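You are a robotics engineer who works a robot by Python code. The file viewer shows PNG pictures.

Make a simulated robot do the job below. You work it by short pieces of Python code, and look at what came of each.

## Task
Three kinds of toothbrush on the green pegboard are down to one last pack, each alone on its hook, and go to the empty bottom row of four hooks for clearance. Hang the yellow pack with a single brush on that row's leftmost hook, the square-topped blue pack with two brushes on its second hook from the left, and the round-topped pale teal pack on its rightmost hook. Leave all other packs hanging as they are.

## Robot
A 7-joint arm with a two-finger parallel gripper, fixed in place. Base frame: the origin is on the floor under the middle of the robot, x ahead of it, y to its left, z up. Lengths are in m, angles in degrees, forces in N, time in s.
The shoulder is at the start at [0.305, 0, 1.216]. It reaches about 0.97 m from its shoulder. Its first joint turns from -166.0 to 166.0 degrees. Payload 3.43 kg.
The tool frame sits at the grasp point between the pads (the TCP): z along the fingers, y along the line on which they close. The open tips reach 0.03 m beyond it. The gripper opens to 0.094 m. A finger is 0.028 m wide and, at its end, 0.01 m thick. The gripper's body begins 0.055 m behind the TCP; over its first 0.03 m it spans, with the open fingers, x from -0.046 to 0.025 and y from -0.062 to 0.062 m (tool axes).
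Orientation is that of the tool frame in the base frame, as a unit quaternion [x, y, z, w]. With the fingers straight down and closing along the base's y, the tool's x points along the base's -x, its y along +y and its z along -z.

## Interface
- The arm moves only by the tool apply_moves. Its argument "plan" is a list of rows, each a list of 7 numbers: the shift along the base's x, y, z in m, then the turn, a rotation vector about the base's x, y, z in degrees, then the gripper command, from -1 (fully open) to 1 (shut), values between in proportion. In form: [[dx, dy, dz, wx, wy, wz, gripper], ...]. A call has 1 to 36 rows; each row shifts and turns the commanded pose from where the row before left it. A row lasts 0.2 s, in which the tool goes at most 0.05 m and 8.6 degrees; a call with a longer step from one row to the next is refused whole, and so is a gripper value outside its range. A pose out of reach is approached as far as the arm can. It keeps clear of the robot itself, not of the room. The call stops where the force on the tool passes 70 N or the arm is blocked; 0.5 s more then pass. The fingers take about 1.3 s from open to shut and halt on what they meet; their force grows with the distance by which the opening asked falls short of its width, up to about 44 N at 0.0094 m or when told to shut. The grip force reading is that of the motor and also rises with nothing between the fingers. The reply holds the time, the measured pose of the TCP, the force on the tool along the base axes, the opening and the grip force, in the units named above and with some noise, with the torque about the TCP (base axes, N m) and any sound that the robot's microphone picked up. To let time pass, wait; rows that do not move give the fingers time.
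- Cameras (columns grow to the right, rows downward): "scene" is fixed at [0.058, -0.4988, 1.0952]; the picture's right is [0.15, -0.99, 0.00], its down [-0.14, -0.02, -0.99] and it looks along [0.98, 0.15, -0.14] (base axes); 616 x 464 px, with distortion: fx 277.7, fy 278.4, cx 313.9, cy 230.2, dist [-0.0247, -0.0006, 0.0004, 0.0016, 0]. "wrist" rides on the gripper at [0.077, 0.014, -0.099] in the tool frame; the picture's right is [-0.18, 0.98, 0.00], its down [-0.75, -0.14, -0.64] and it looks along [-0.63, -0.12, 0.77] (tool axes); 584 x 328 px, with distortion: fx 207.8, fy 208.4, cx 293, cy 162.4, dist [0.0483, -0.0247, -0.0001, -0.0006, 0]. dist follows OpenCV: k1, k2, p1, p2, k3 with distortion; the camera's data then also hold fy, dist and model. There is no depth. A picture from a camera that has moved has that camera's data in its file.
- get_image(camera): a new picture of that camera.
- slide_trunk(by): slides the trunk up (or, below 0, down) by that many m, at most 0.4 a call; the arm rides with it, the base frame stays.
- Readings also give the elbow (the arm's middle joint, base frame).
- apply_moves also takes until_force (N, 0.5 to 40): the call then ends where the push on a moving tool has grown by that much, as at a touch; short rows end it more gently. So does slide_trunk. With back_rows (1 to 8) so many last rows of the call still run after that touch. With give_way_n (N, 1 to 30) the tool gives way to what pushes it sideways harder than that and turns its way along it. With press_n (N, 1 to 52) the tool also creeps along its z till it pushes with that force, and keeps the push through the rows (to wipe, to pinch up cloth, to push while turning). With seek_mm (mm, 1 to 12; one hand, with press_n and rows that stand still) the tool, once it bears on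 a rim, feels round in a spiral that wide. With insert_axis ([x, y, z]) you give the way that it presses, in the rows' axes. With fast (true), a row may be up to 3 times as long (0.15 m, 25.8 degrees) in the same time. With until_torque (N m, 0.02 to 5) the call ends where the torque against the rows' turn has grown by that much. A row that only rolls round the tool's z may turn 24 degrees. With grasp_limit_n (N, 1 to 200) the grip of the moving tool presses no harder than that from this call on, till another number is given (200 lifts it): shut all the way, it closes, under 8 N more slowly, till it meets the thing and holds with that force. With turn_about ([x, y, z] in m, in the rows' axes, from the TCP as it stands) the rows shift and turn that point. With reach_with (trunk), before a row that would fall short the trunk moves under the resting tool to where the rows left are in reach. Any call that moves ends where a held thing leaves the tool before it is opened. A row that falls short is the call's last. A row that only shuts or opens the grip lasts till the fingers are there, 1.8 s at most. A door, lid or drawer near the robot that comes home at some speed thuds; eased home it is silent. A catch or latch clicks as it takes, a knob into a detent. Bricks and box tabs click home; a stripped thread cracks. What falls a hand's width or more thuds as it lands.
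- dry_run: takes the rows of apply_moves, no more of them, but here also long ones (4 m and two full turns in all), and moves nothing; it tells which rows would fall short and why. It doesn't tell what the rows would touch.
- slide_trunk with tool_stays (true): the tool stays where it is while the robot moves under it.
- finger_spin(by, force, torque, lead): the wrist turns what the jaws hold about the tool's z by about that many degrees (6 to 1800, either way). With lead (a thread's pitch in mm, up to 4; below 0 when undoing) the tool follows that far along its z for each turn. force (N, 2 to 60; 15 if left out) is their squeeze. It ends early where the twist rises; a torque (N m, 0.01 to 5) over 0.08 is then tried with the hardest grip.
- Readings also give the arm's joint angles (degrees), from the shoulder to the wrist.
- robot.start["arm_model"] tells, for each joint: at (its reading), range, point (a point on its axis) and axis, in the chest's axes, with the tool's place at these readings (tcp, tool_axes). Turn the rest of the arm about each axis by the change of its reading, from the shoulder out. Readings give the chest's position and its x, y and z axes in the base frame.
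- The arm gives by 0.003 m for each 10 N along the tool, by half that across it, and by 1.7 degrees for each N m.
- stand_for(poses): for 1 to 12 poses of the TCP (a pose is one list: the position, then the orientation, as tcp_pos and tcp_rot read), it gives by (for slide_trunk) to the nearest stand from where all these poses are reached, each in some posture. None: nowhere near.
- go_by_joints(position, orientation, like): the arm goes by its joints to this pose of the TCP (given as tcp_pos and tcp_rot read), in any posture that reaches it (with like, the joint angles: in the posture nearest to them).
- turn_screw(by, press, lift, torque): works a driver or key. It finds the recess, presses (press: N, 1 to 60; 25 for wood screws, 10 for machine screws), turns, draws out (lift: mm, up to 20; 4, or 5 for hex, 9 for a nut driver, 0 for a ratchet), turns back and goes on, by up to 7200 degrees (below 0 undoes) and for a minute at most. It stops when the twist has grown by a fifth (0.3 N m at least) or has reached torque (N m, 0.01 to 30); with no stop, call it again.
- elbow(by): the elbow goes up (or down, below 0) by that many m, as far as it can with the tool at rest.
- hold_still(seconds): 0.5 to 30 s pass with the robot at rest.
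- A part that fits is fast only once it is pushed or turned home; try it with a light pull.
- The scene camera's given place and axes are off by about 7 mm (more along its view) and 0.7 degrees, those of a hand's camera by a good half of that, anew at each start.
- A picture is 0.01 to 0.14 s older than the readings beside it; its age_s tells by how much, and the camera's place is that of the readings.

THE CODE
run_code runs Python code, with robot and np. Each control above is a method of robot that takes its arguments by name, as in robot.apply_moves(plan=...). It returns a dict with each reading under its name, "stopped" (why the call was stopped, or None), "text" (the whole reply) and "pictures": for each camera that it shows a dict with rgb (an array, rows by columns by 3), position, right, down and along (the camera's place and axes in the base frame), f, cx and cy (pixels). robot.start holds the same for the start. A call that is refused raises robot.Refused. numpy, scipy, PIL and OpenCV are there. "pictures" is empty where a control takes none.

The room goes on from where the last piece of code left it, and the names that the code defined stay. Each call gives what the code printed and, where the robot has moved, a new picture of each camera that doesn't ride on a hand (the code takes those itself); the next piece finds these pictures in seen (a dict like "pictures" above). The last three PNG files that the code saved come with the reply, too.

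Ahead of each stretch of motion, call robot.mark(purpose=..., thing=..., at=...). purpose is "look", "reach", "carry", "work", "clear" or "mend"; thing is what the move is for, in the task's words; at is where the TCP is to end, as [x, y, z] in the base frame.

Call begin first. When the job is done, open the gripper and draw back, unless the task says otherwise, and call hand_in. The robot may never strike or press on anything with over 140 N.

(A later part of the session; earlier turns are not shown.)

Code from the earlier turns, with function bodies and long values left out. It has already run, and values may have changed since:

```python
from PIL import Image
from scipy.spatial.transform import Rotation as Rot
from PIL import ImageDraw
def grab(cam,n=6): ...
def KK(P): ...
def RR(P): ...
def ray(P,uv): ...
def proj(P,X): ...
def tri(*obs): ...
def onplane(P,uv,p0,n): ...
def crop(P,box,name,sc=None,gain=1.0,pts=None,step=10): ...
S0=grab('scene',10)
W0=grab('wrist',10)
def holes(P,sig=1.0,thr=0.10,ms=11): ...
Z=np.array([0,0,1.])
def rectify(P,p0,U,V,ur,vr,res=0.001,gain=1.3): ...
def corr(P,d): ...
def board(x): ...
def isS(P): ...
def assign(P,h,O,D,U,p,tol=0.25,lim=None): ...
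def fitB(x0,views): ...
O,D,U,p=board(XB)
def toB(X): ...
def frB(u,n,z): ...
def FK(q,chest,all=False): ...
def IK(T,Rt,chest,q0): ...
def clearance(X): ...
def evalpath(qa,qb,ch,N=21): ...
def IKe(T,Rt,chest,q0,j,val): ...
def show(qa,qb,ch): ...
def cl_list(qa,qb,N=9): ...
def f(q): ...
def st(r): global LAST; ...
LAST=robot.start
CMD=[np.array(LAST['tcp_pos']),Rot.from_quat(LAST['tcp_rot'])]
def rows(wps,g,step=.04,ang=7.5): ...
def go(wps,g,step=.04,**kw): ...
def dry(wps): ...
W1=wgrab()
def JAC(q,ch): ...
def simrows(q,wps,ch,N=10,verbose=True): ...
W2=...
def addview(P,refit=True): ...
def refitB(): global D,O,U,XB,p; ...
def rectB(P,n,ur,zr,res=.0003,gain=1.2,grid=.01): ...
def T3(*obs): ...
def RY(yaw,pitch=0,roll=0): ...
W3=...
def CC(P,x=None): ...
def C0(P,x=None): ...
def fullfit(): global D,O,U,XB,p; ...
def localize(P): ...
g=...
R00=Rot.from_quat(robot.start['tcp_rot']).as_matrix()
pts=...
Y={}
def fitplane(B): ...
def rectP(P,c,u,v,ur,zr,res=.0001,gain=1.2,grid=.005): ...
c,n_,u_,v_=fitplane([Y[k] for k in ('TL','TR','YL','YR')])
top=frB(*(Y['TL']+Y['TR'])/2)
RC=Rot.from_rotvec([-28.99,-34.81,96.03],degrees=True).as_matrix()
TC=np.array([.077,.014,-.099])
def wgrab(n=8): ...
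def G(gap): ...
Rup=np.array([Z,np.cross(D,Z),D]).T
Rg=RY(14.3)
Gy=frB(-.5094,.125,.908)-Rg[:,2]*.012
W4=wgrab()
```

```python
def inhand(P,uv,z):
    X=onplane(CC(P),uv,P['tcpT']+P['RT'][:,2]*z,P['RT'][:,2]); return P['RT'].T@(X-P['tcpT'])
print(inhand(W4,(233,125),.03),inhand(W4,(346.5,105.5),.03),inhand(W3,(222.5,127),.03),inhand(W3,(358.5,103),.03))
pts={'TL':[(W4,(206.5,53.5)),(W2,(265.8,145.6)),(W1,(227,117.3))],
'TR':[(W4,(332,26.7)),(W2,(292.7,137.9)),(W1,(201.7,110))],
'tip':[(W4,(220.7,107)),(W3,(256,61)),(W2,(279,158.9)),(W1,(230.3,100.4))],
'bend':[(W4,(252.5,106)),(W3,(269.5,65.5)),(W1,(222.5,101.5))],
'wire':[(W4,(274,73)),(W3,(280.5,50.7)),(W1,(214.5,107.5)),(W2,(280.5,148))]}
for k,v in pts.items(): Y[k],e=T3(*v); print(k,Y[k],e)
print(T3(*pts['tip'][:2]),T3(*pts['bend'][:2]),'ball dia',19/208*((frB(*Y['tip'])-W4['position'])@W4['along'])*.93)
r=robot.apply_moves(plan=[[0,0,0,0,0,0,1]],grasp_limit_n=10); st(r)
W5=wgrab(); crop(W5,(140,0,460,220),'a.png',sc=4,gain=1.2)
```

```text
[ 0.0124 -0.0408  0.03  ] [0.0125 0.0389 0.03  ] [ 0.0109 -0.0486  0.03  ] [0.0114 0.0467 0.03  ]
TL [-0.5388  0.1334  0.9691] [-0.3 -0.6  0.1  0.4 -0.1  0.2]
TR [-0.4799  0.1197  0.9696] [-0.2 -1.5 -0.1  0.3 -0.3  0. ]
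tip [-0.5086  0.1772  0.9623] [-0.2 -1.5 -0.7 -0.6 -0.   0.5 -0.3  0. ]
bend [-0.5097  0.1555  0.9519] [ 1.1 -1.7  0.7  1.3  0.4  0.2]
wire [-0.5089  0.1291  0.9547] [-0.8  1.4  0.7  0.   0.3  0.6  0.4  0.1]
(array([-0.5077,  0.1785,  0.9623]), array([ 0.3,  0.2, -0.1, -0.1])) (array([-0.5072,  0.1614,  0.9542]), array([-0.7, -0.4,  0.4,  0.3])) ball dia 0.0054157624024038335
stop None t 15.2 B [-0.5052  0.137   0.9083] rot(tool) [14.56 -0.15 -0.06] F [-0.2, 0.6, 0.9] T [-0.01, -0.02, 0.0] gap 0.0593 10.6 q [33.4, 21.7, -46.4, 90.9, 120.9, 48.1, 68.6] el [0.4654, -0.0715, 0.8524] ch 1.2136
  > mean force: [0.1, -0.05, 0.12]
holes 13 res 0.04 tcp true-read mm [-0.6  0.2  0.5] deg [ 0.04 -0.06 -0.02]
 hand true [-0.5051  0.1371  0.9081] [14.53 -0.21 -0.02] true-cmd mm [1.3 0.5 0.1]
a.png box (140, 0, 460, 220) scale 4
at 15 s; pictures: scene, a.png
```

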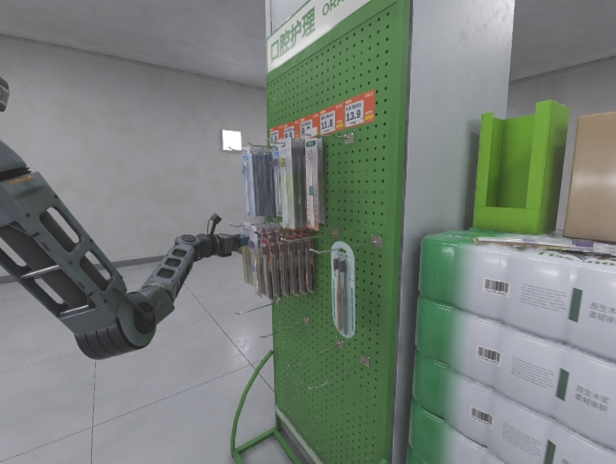

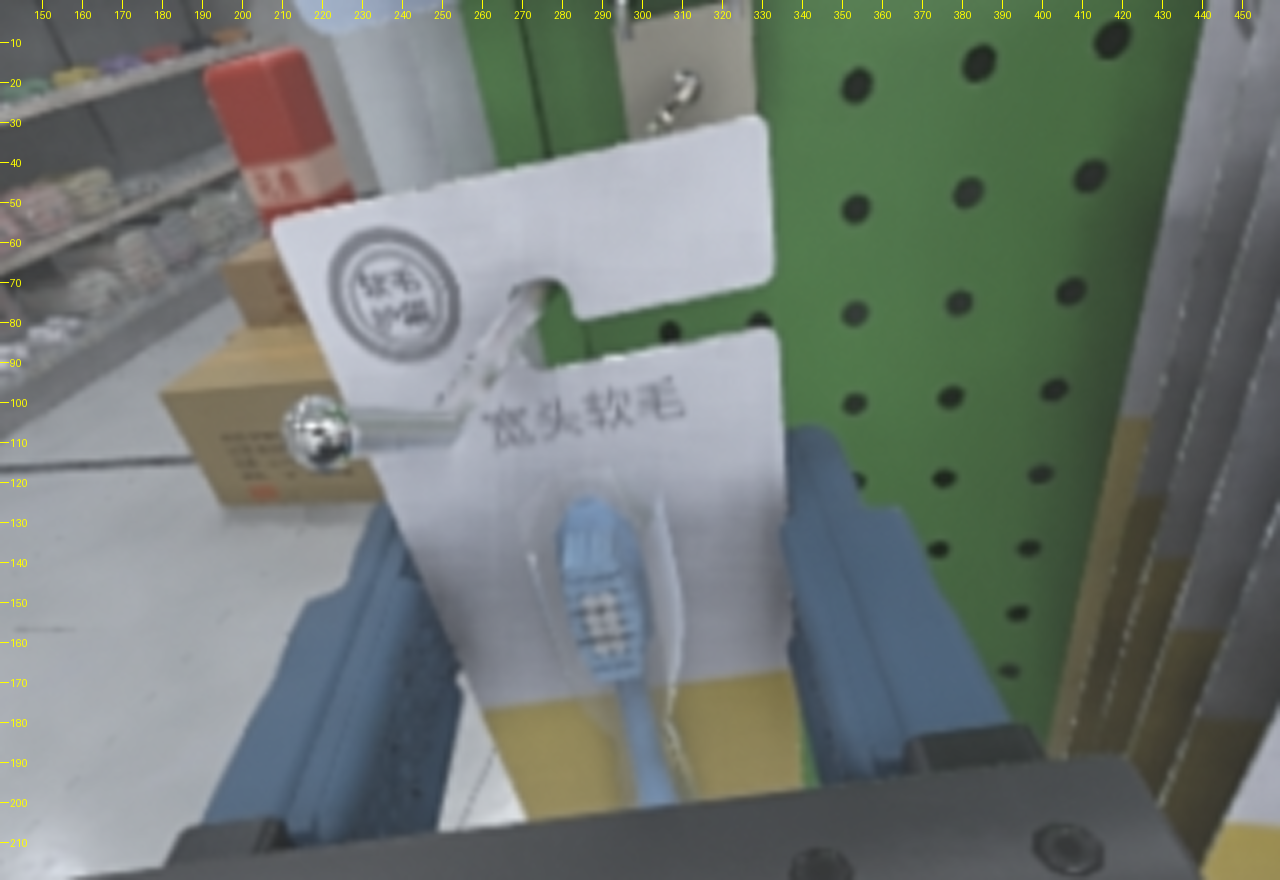

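```python
def rectH(P,z,name,ur=(-.04,.04),zr=(-.0,.07),res=.0001):
    rectP(CC(P),P['tcpT']+P['RT'][:,2]*z,P['RT'][:,1],P['RT'][:,0],ur,zr,res).save(name)
H=inhand(W5,(277.3,81),.011); print('hole in hand',H,toB(W5['tcpT']+W5['RT']@H))
OFF=W5['tcpT']+W5['RT']@H-(CMD[0]+CMD[1].apply(H))
def hp(b,R,sp=.006): return (frB(*b)-R@H-OFF,R,sp)
def upd(P):
    global OFF
    OFF=P['tcpT']+P['RT']@H-(CMD[0]+CMD[1].apply(H)); print('hole at',toB(P['tcpT']+P['RT']@H),'OFF',(np.array([OFF@U,-OFF@D,OFF[2]])*1000).round(1))
robot.mark(purpose='carry',thing='yellow pack with a single brush',at=list(frB(-.508,.125,.587)))
r=go([hp((-.509,.130,.9542),RY(12)),hp((-.5085,.157,.9538),RY(0))],1)
W6=wgrab(); upd(W6); crop(W6,(140,0,460,220),'a.png',sc=4,gain=1.2,pts=proj(CC(W6),frB(-.508,.178,.9623))); rectH(W6,.011,'b.png')
```

```text
hole in hand [ 0.0426 -0.0001  0.011 ] [-0.508   0.1263  0.9506]
stop None t 16.9 B [-0.5098  0.17    0.9115] rot(tool) [-0.01  0.06 -0.15] F [-0.2, -0.8, 1.0] T [-0.01, 0.02, 0.0] gap 0.0593 10.8 q [24.7, 24.5, -46.3, 87.6, 113.5, 69.3, 74.6] el [0.4925, -0.0558, 0.8587] ch 1.2142
holes 22 res 0.06 tcp true-read mm [-0.8  0.8  0.7] deg [-0.01  0.04  0.07]
 hand true [-0.5089  0.1699  0.9103] [ 0.07 -0.04 -0.02] true-cmd mm [ 0.8  2.2 -0.9]
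hole at [-0.509   0.1588  0.9529] OFF [ 0.7  2.1 -0.9]
a.png box (140, 0, 460, 220) scale 4
at 17 s; pictures: scene, a.png, b.png
```

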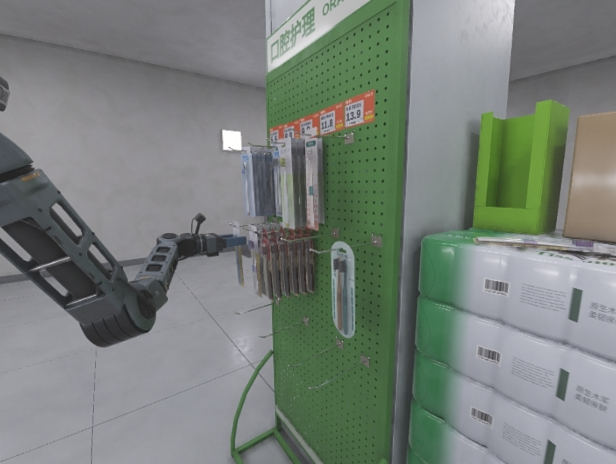

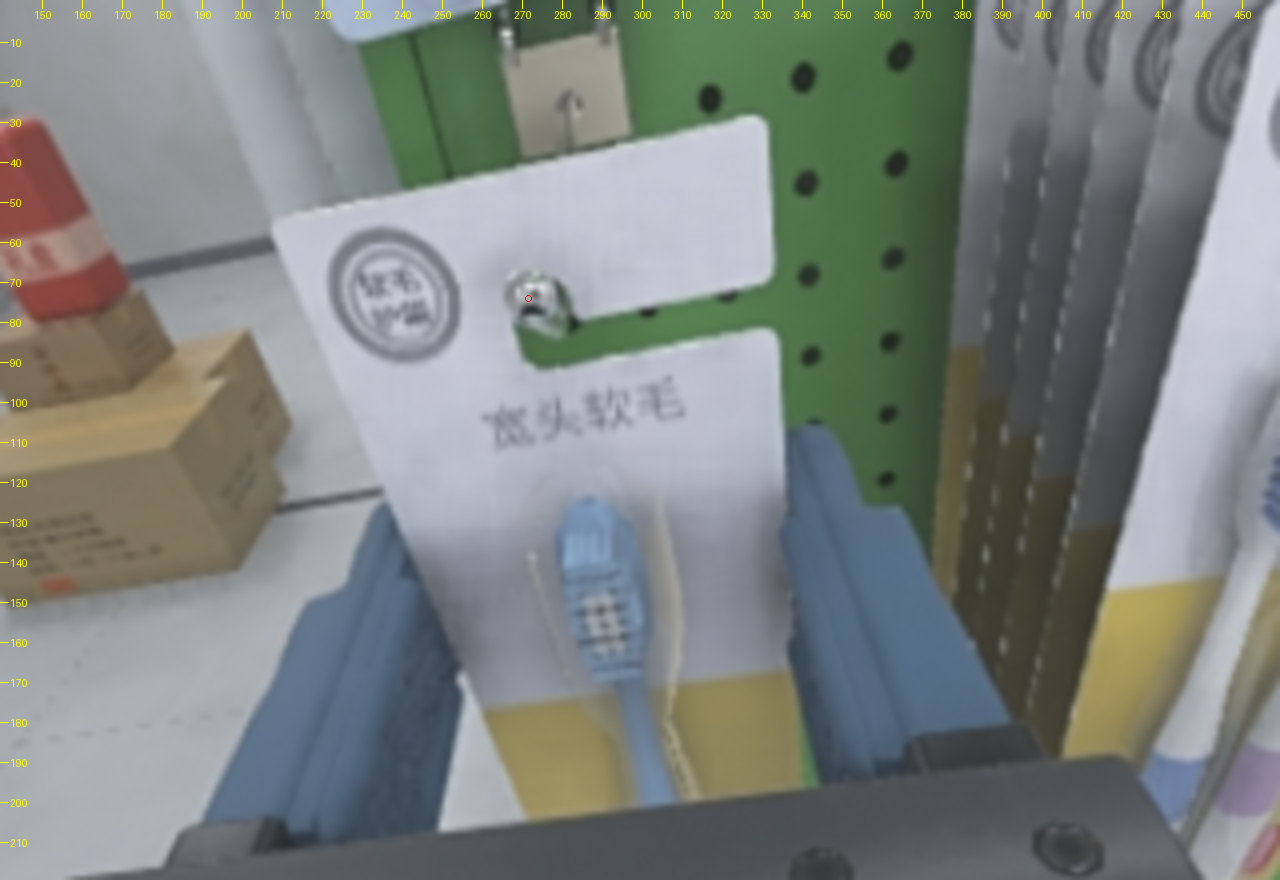

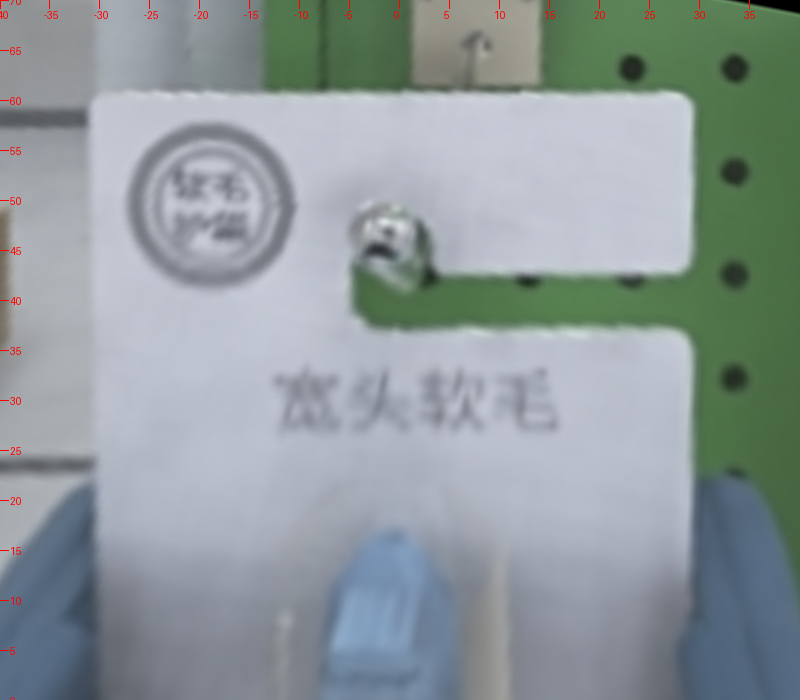

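```python
H=np.array([.0425,-.0004,.011]); upd(W6)
r=go([hp((-.5078,.178,.9627),RY(0),.005),hp((-.5077,.186,.9660),RY(0),.005),hp((-.503,.212,.972),RY(0),.015)],1)
W7=wgrab(); upd(W7); crop(W7,(200,20,350,130),'a.png',sc=8,gain=1.2,pts=proj(CC(W7),frB(-.508,.178,.9623)))
for d in (.18,.24,.32):
    seq=[(-.505,.225,.605),(-.508,.13,.587),(-.508,.23,.587),(-.36,.24,1.16),(-.36,.08,1.16),(-.36,.225,1.17),(-.31,.225,.6),(-.31,.13,.587),(-.31,.23,.587),(-.03,.23,.9),(-.02,.12,.9),(-.03,.225,.91),(-.035,.225,.6),(-.035,.13,.587)]
    pl=[];T=CMD[0]
    for b in seq:
        X=frB(b[0],b[1],b[2]+d); pl.append([float(v) for v in X-T]+[0,0,0,1]); T=X
    print(d,robot.dry_run(plan=pl)['text'])
```

```text
hole at [-0.5093  0.1588  0.9528] OFF [ 0.7  2.1 -0.9]
stop None t 19.1 B [-0.502   0.2229  0.9304] rot(tool) [ 0.02 -0.07 -0.03] F [1.1, 0.8, -0.6] T [0.02, 0.03, 0.0] gap 0.0593 10.5 q [23.6, 19.5, -46.6, 97.1, 111.5, 72.7, 68.9] el [0.4633, -0.0386, 0.8437] ch 1.2142
holes 56 res 0.08 tcp true-read mm [ 0.4 -0.4  1. ] deg [-0.05  0.07  0.05]
 hand true [-0.5019  0.2227  0.9297] [ 0.07 -0.08 -0.02] true-cmd mm [ 1.5  1.9 -0.7]
hole at [-0.5023  0.2117  0.9722] OFF [ 1.5  1.8 -0.7]
a.png box (200, 20, 350, 130) scale 8
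0.18 would fall short: row 10, 11, 12, 13 (row 10: the arm would meet the robot's body; short by 0.029 m and 0.0 degrees; another posture of the arm reaches the last pose; with reach_with the robot looks for a place from which the rows are in reach)
0.24 would fall short: row 10, 11, 12, 13, 14 (row 10: joint 4, 5 at its end (1 is at the shoulder); short by 0.106 m and 0.0 degrees; another posture of the arm reaches the last pose; with reach_with the robot looks for a place from which the rows are in reach)
0.32 would fall short: row 10, 11, 12, 13 (row 10: joint 4 at its end (1 is at the shoulder); short by 0.196 m and 0.0 degrees; another posture of the arm reaches the last pose; with reach_with the robot looks for a place from which the rows are in reach)
at 19 s; pictures: scene, a.png
```

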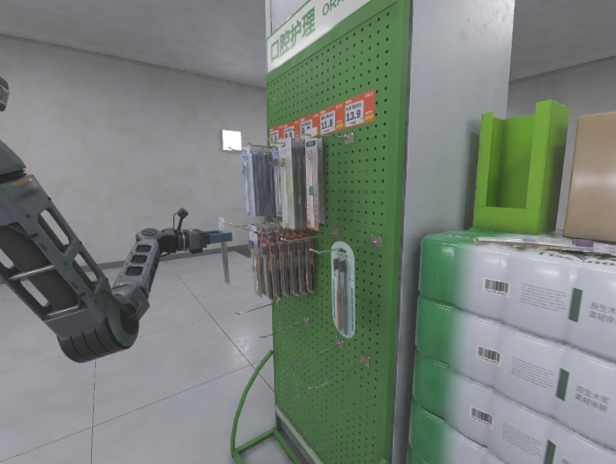

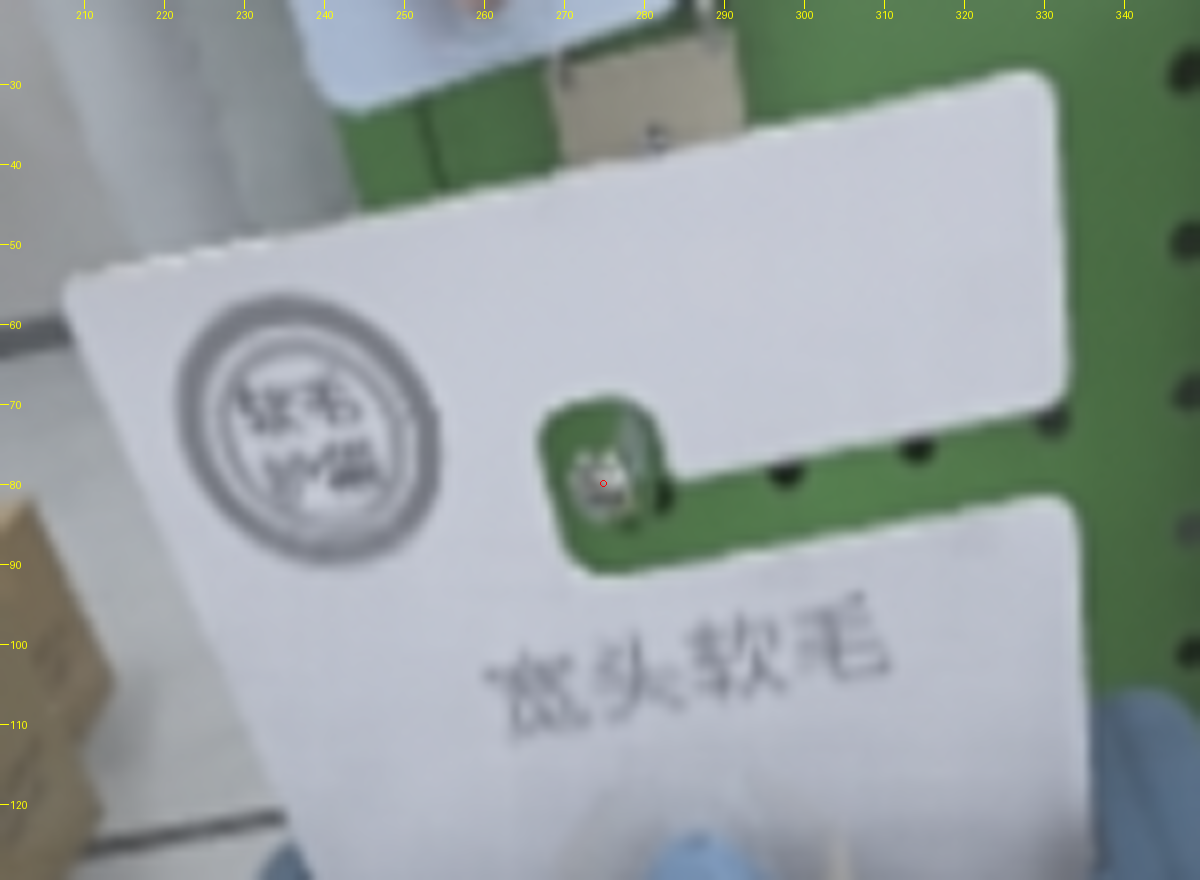

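```python
def trunk(by,**kw):
    r=robot.slide_trunk(by=by,**kw); st(r); CMD[:]=[np.array(r['tcp_pos']),Rot.from_quat(r['tcp_rot'])]; return r
r=trunk(-.2)
if r['stopped'] is None:
    W8=wgrab()
    B1=np.array([-.5067,.1778,.640])
    w=[hp(B1+[.0042,.032,.010],RY(0),.03)]; dry(w+[hp(B1+[0,-.07,-.01],RY(0),.3)])
    r=go(w,1)
    W9=wgrab(); upd(W9); crop(W9,(200,20,350,130),'a.png',sc=8,gain=1.2,pts=proj(CC(W9),frB(*B1)))
```

```text
stop None t 22.1 B [-0.5016  0.2231  0.7313] rot(tool) [-0.01  0.   -0.  ] F [0.3, 0.9, 0.8] T [0.02, -0.03, -0.02] gap 0.0593 10.5 q [24.2, 19.9, -47.6, 97.1, 111.8, 73.3, 69.0] el [0.4648, -0.0405, 0.645] ch 1.014
holes 186 res 0.06 tcp true-read mm [-0.4  0.1  0.5] deg [-0.02  0.06  0.02]
 hand true [-0.5023  0.223   0.7305] [ 0.05 -0.05  0.  ] true-cmd mm [-0.7 -0.1 -0.8]
6 every row is in reach
stop None t 23.5 B [-0.5031  0.2214  0.6073] rot(tool) [ 0.17  0.14 -0.12] F [-0.1, -0.9, 0.1] T [-0.04, -0.01, 0.0] gap 0.0593 10.4 q [23.6, 18.1, -49.5, 78.9, 103.8, 69.8, 89.1] el [0.4519, -0.0329, 0.6446] ch 1.0141
holes 213 res 0.06 tcp true-read mm [0.8 0.2 0. ] deg [-0.07 -0.01  0.06]
 hand true [-0.5042  0.2208  0.6064] [ 0.08  0.08 -0.01] true-cmd mm [-0.7  1.8 -1.8]
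hole at [-0.5047  0.2099  0.6489] OFF [-0.7  1.9 -1.8]
a.png box (200, 20, 350, 130) scale 8
at 24 s; pictures: scene, a.png
```

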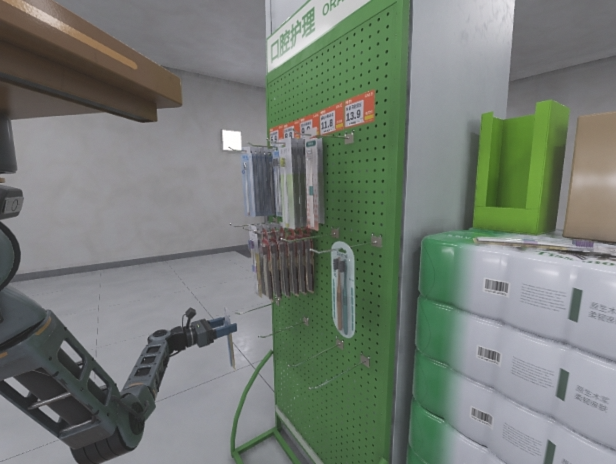

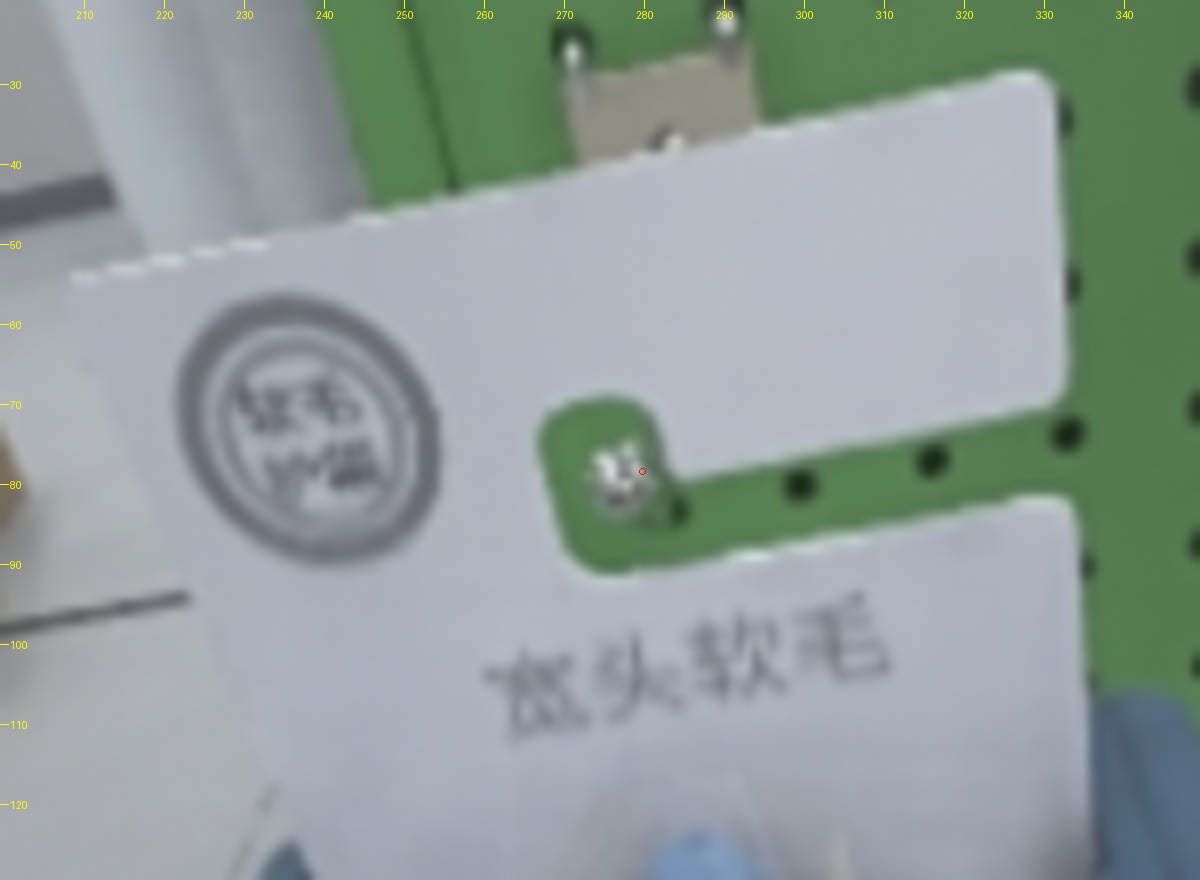

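```python
def tipat(P,uv,n=.178): return toB(onplane(CC(P),uv,frB(0,n,0),D))
B1=tipat(W9,(277.2,79.5)); print(B1,tipat(W7,(274.7,80.2)),T3((W9,(277.2,79.5)),(W1,(214.4,4.3)),(W0,(344,103)),(S0,(234.9,312.5))))
r=go([hp(B1+[.0003,.008,.002],RY(0),.008)],1)
W10=wgrab(); upd(W10); crop(W10,(240,50,320,110),'a.png',sc=12,gain=1.2,pts=proj(CC(W10),frB(*B1)))
crop(W8,(0,0,584,328),'b.png',sc=3,gain=1.2,step=20)
```

```text
[-0.5086  0.178   0.6397] [-0.5082  0.178   0.9622] (array([-0.5078,  0.1773,  0.6395]), array([ 1.3, -0.3,  0.2, -0.1,  0.1,  0.3, -0. ,  0.1]))
stop None t 24.6 B [-0.5088  0.1946  0.6008] rot(tool) [ 0.17  0.14 -0.12] F [0.4, -0.2, -0.2] T [0.02, 0.0, 0.01] gap 0.0593 10.2 q [22.5, 21.2, -48.3, 73.9, 104.9, 68.5, 91.7] el [0.4741, -0.0395, 0.6515] ch 1.0141
holes 213 res 0.06 tcp true-read mm [ 0.3 -0.4  0.8] deg [0.08 0.09 0.02]
 hand true [-0.5086  0.1947  0.5996] [ 0.06 -0.01 -0.01] true-cmd mm [-1.4 -0.4 -1.4]
hole at [-0.509   0.1837  0.6421] OFF [-1.4 -0.4 -1.4]
a.png box (240, 50, 320, 110) scale 12
b.png box (0, 0, 584, 328) scale 3
at 25 s; pictures: scene, a.png, b.png
```

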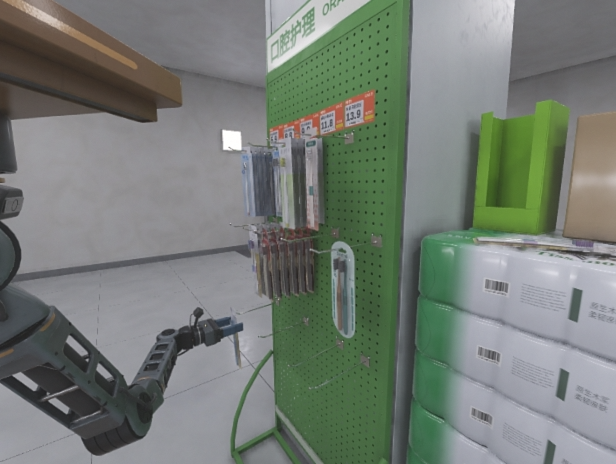

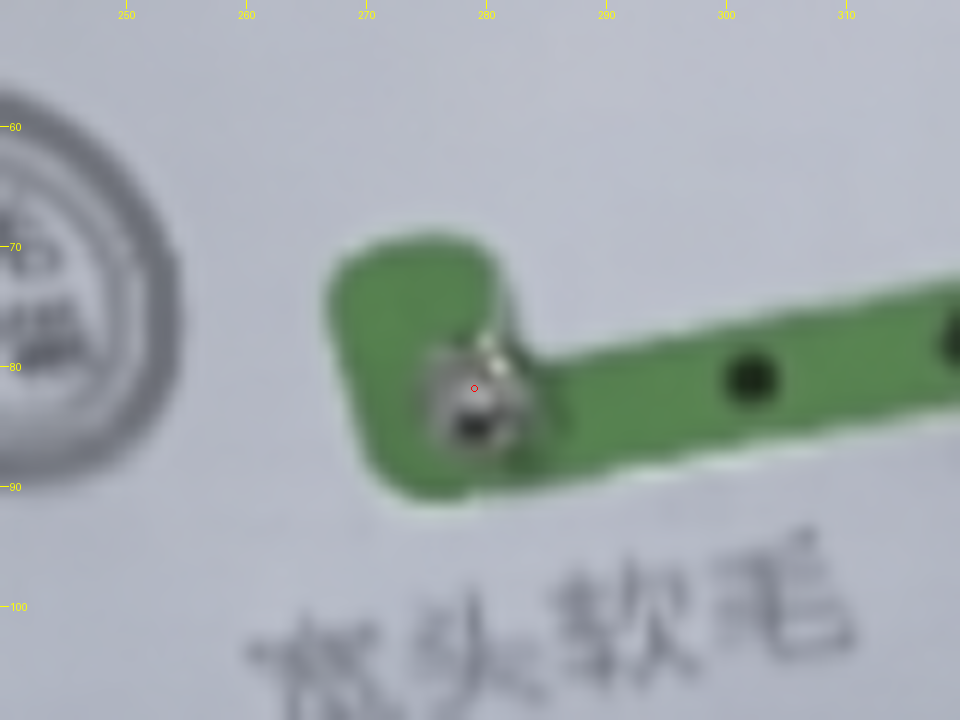

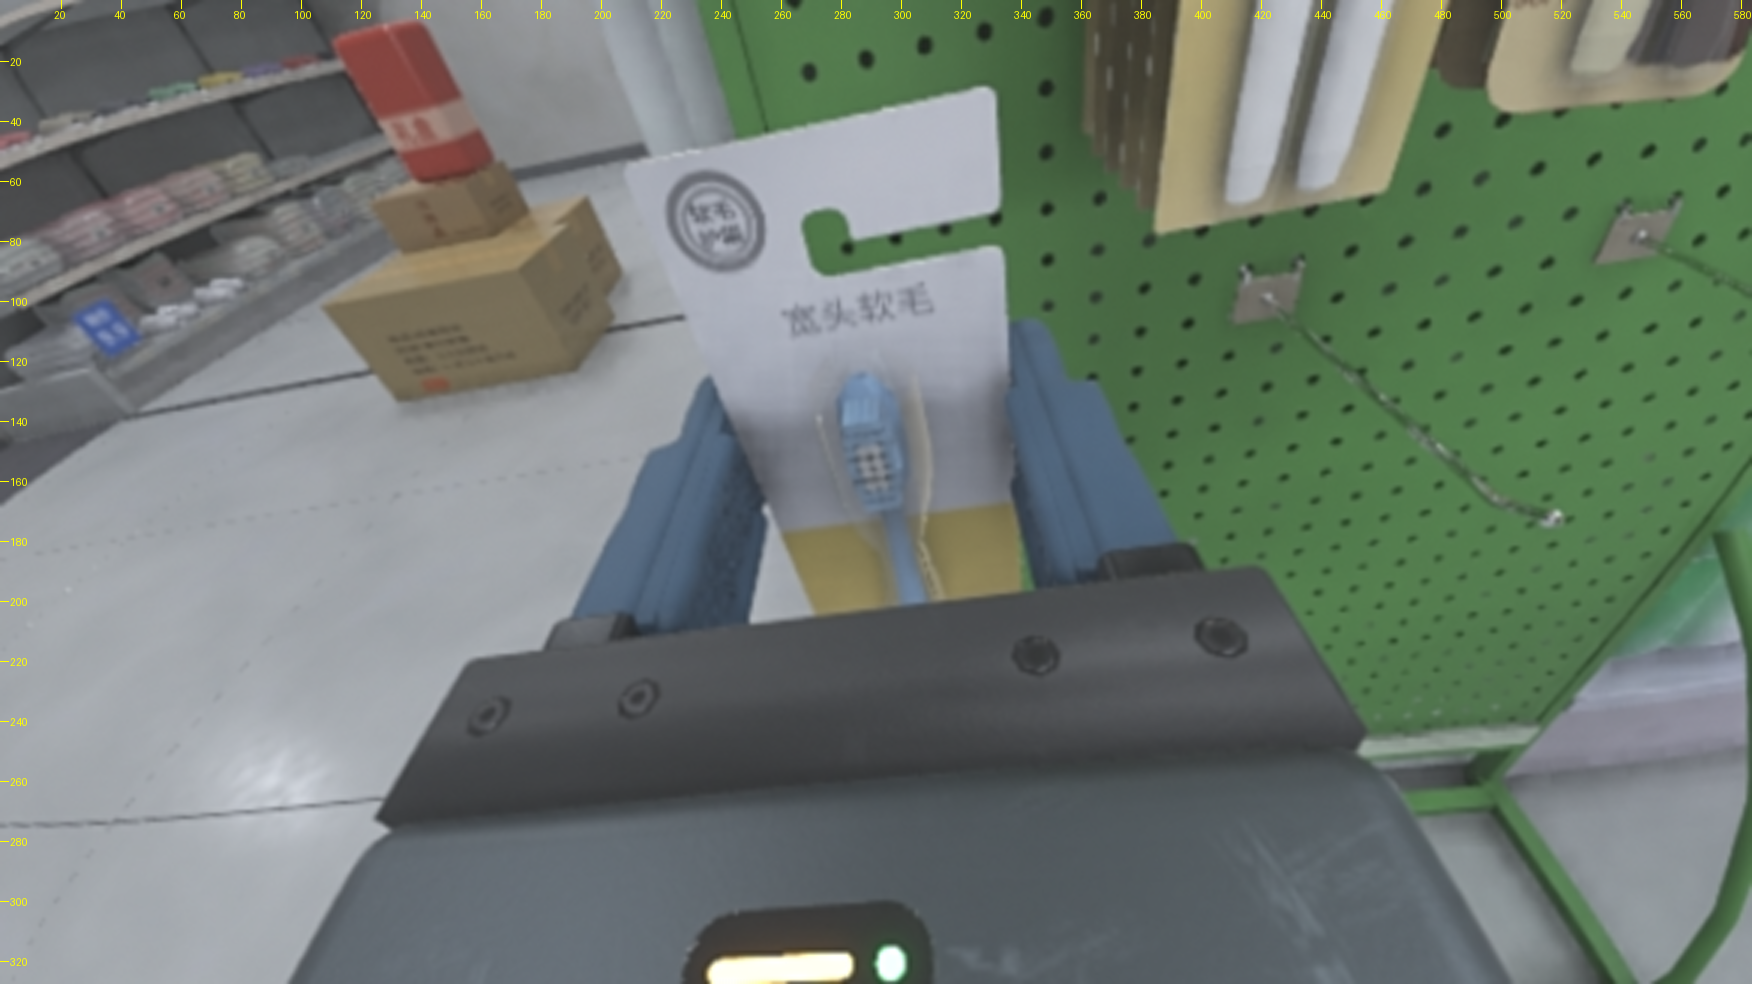

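```python
B1=tipat(W10,(279,83)); print(B1)
def wire(tip,base,n):
    u=base[0]+(tip[0]-base[0])*n/tip[1]; nb=tip[1]-.0205; zb=tip[2]-.0085
    return np.array([u,n,np.interp(n,[0,nb,tip[1]],[base[2],zb,tip[2]])])
b1base=np.array([-.5125,0,.633])
r=go([hp(B1,RY(0),.004),hp(wire(B1,b1base,.157),RY(0),.005),hp(wire(B1,b1base,.112),RY(0),.008)],1,until_force=5)
W11=wgrab(); upd(W11); crop(W11,(140,0,460,220),'a.png',sc=4,gain=1.2,pts=proj(CC(W11),frB(*B1)))
```

```text
[-0.5087  0.178   0.6392]
stop None t 28.3 B [-0.5099  0.122   0.5898] rot(tool) [-0.08  0.03 -0.07] F [0.4, -0.5, 0.5] T [-0.02, 0.0, 0.0] gap 0.0593 10.2 q [20.7, 28.9, -45.3, 60.3, 106.1, 63.3, 99.0] el [0.5195, -0.0483, 0.6764] ch 1.0141
holes 129 res 0.07 tcp true-read mm [-1.2 -0.5 -0.7] deg [-0.03 -0.1   0.02]
 hand true [-0.5095  0.1226  0.5879] [ 0.07 -0.03  0.02] true-cmd mm [-1.2 -0.8 -2.3]
hole at [-0.5099  0.1116  0.6304] OFF [-1.2 -0.8 -2.3]
a.png box (140, 0, 460, 220) scale 4
at 28 s; pictures: scene, a.png
```

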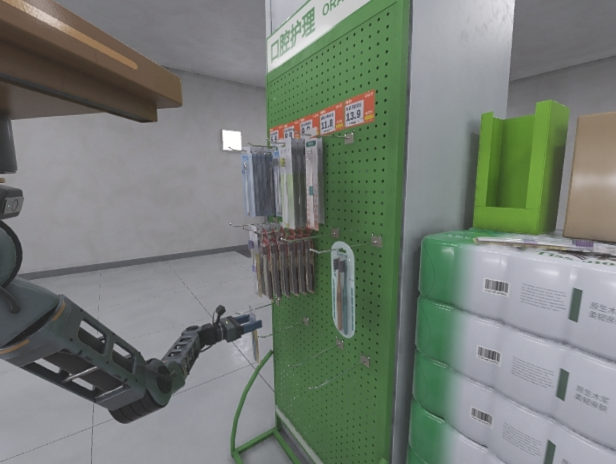

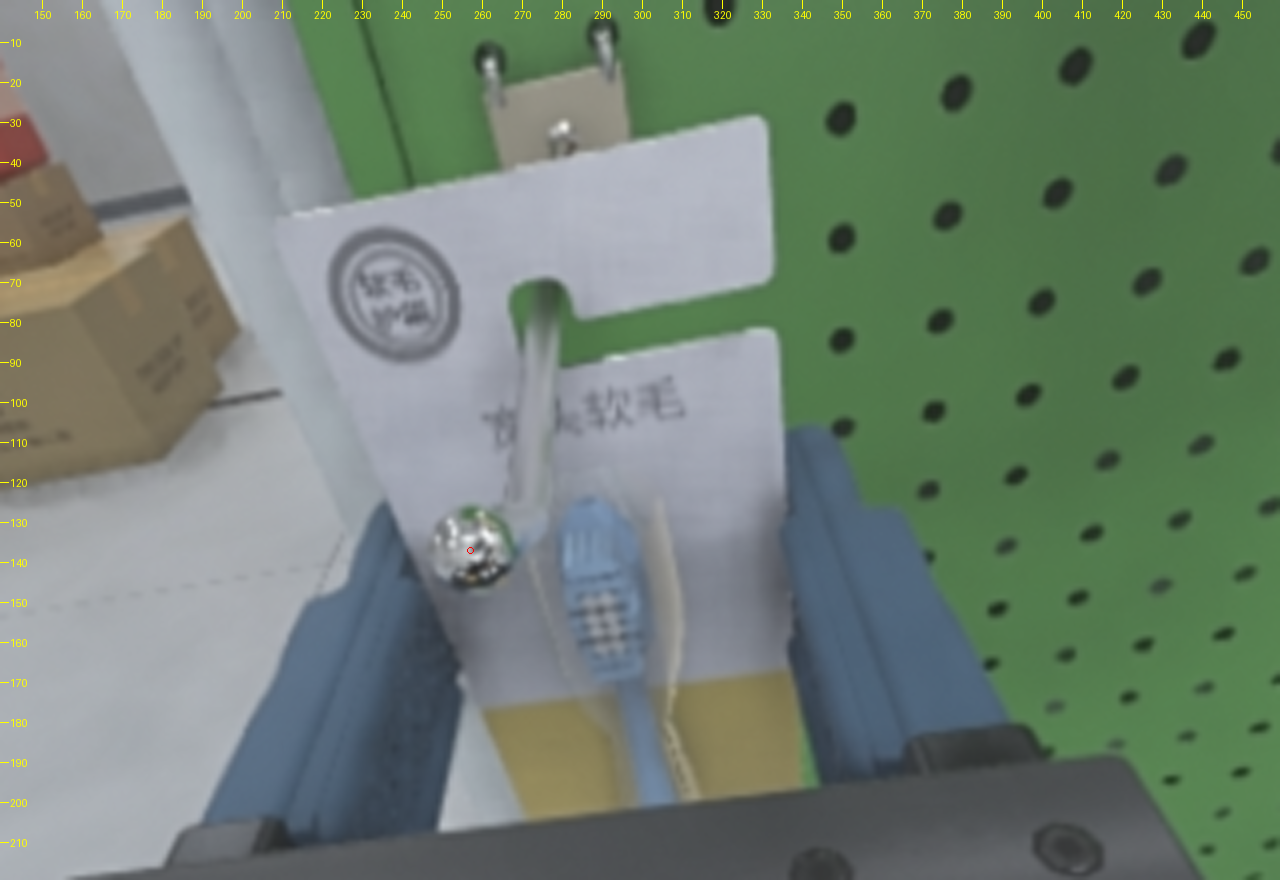

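```python
r=go([(CMD[0]-Z*.003,None)],1)
back=CMD[0]-D*.11
robot.mark(purpose='clear',thing='yellow pack with a single brush',at=list(back))
pl,T,R=rows([(back,None)],G(.084),.025)
r=robot.apply_moves(plan=[[0,0,0,0,0,0,G(.084)]]+pl); st(r); CMD[:]=[T,R]
W12=wgrab(); crop(W12,(140,0,584,220),'a.png',sc=3,gain=1.2,step=20)
crop(W1,(70,90,170,265),'b.png',sc=7,gain=1.2)
crop(W2,(300,0,380,125),'c.png',sc=9,gain=1.2)
```

```text
stop None t 28.9 B [-0.5096  0.1241  0.5854] rot(tool) [ 0.07  0.03 -0.07] F [-0.4, -0.1, 0.7] T [0.0, 0.03, 0.02] gap 0.0593 10.7 q [21.4, 29.3, -47.2, 60.1, 107.0, 64.0, 99.5] el [0.5207, -0.054, 0.6769] ch 1.0137
stop None t 31.2 B [-0.5085  0.2337  0.5861] rot(tool) [ 0.1  -0.04 -0.11] F [-0.5, 0.2, -0.2] T [-0.04, -0.01, 0.02] gap 0.0845 0.0 q [22.2, 17.9, -50.4, 76.0, 102.9, 71.3, 92.4] el [0.4508, -0.0266, 0.6401] ch 1.0141
holes 222 res 0.06 tcp true-read mm [-0.8  0.8 -0. ] deg [-0.08 -0.09  0.06]
 hand true [-0.508   0.2339  0.5852] [ 0.1  -0.14 -0.03] true-cmd mm [ 0.4  0.5 -2. ]
a.png box (140, 0, 584, 220) scale 3
b.png box (70, 90, 170, 265) scale 7
c.png box (300, 0, 380, 125) scale 9
at 31 s; pictures: scene, a.png, b.png, c.png
```

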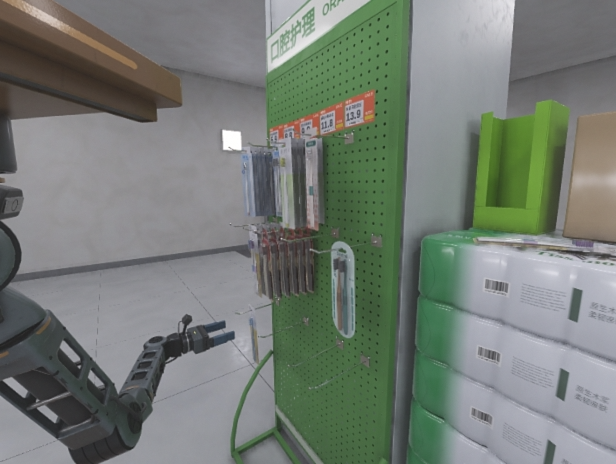

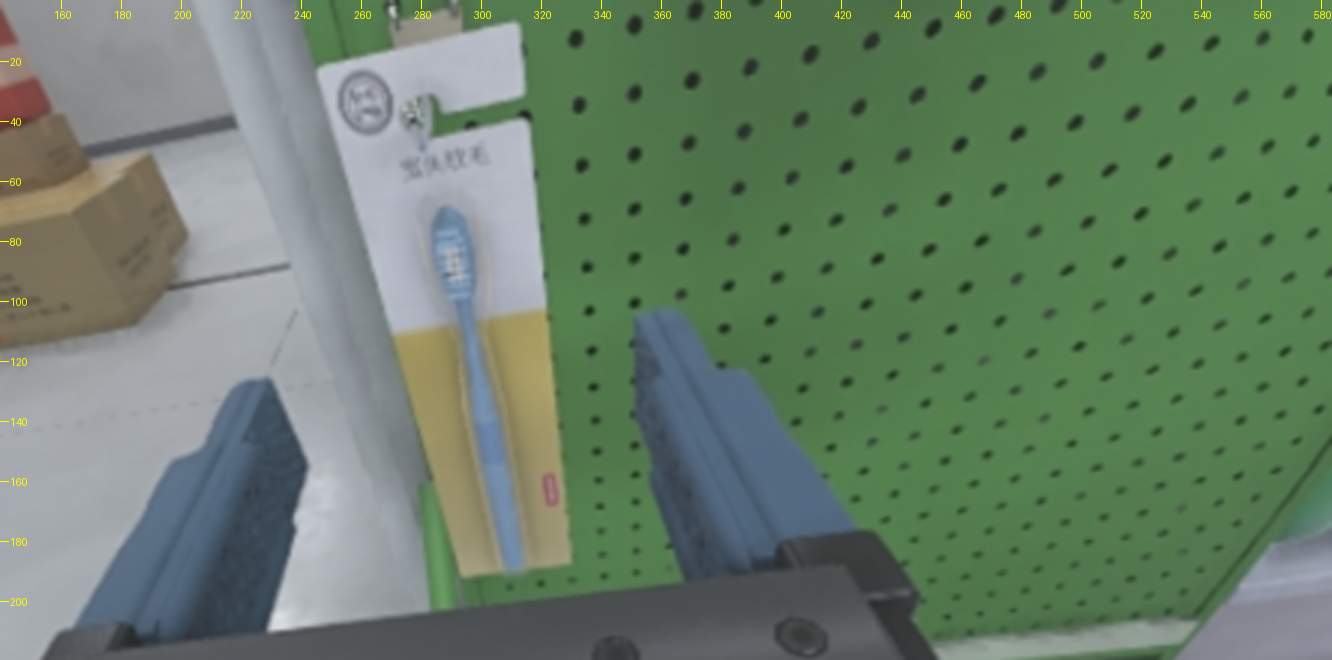

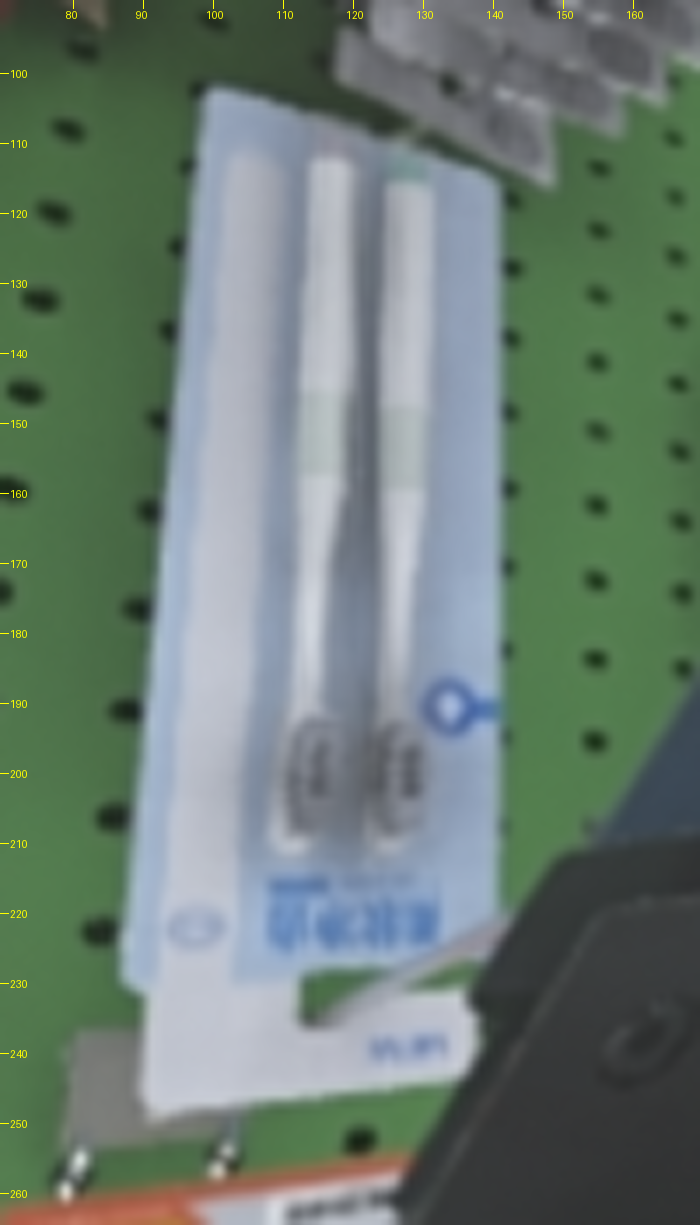

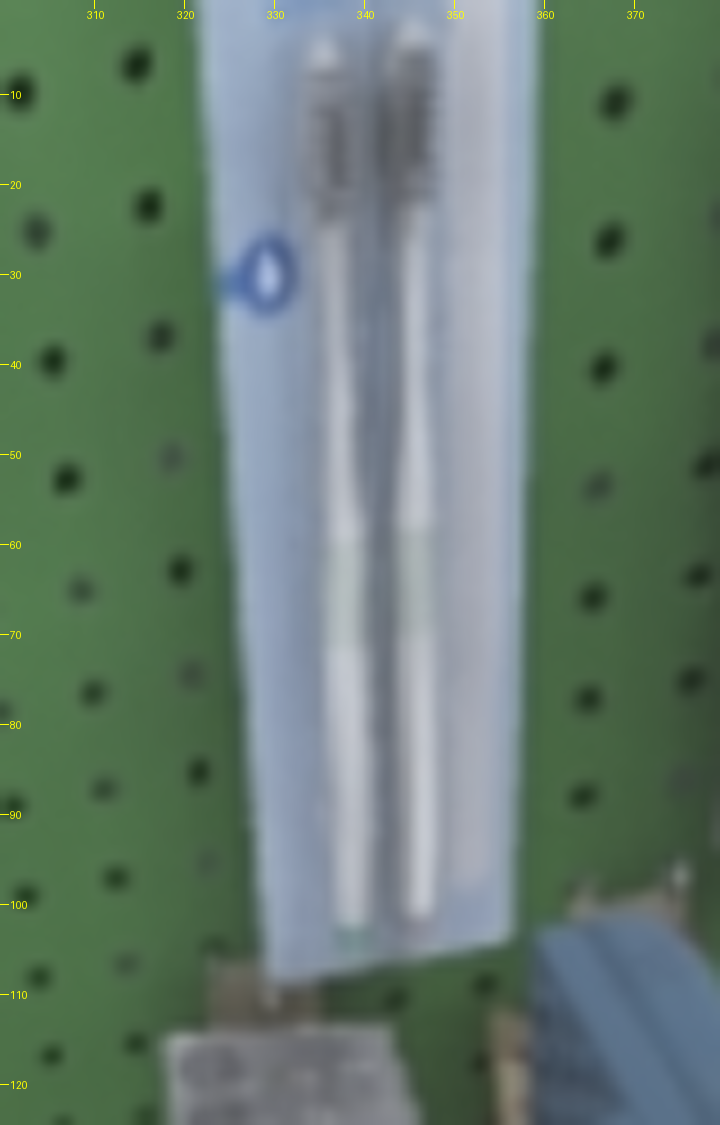

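```python
Bl={}
for k,v in {'BL':[(W1,(141,115.3)),(W2,(329.3,109))],'BR':[(W1,(98.5,101.3)),(W2,(356.2,104))],'ring':[(W1,(133.7,190.5)),(W2,(329.3,30))],
 'b2tip':[(W8,(516.8,172)),(W0,(301,73)),(S0,(259,336))],'gBL':[(W1,(56.5,49.5)),(W2,(393.7,118)),(W0,(275.5,131))]}.items():
    Bl[k],e=T3(*v); print(k,Bl[k],e)
c,n_,u_,v_=fitplane([Bl[k] for k in ('BL','BR','ring')])
for uv in ((115,235),(86.5,231),(141,226),(90,249)): print(toB(onplane(CC(W1),uv,c,n_)))
print(tipat(S0,(247.9,142.3)),tipat(W8,(516.8,172)))
dry([(frB(-.36,.235,1.16),RY(0)),(frB(-.36,.07,1.16),RY(0))])
simrows(LAST['joint angles'],[(frB(-.43,.235,.87),RY(0)),(frB(-.36,.235,1.16),RY(0)),(frB(-.36,.07,1.16),RY(0))],np.array(LAST['chest position']))
```

```text
BL [-0.3917  0.0633  0.995 ] [0. 0. 0. 0.]
BR [-0.3317  0.0589  0.9938] [0.  0.1 0.  0. ]
ring [-0.3826  0.0691  1.1457] [0.  0.1 0.  0.1]
b2tip [-0.3068  0.1762  0.6393] [-0.6 -1.7  0.6 -0.5  0.4  0.2]
gBL [-0.2664  0.1096  0.974 ] [ 0.1 -0.4  0.5  0.2  0.1  0.6]
yaw 4.2 pitch 2.4
[-0.3624  0.0705  1.2119]
[-0.333   0.068   1.2041]
[-0.393   0.0723  1.2018]
[-0.3379  0.0693  1.2268]
[-0.3335  0.178   1.2122] [-0.3075  0.178   0.639 ]
3 every row is in reach
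[ 28.9  20.7 -44.9 120.7 121.9  78.3  44.9] [ 0.47 -0.06  0.65]
[ 23.3  57.9 -28.3 129.9 144.  107.9  16.4] [ 0.64 -0.12  0.83]
[ 29.2  59.6 -22.3 107.4 154.   85.3  23.6] [ 0.63 -0.16  0.84]
at 31 s; pictures: scene
```

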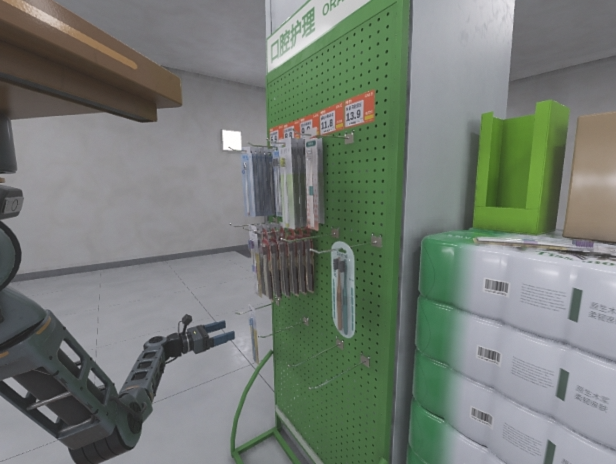

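```python
robot.mark(purpose='reach',thing='square-topped blue pack with two brushes',at=list(frB(-.362,.085,1.166)))
w=[(frB(-.44,.25,.86),RY(1)),(frB(-.37,.24,1.12),RY(2)),(frB(-.358,.205,1.166),RY(2),.03)]
pl,_,_=rows(w,G(.08),.048); t=robot.dry_run(plan=pl)['text']; print(len(pl),t)
if 'every row' in t:
    r=go(w,G(.08),.048)
    W13=wgrab(); crop(W13,(0,0,584,328),'b.png',sc=3,gain=1.2,step=20); crop(W13,(230,0,340,110),'a.png',sc=10,gain=1.2)
```

```text
14 every row is in reach
stop None t 34.4 B [-0.3604  0.204   1.1657] rot(tool) [ 1.99 -0.11  0.04] F [0.2, 0.5, -0.5] T [-0.01, -0.03, -0.03] gap 0.0816 0.0 q [13.5, 55.1, -13.2, 127.1, 143.2, 97.7, 7.9] el [0.6482, -0.0737, 0.8131] ch 1.0139
holes 121 res 0.07 tcp true-read mm [-1.1 -0.6  1.1] deg [ 0.04 -0.01  0.04]
 hand true [-0.3596  0.204   1.1647] [ 2.01 -0.14  0.15] true-cmd mm [-1.6 -1.  -1.3]
b.png box (0, 0, 584, 328) scale 3
a.png box (230, 0, 340, 110) scale 10
at 34 s; pictures: scene, b.png, a.png
```

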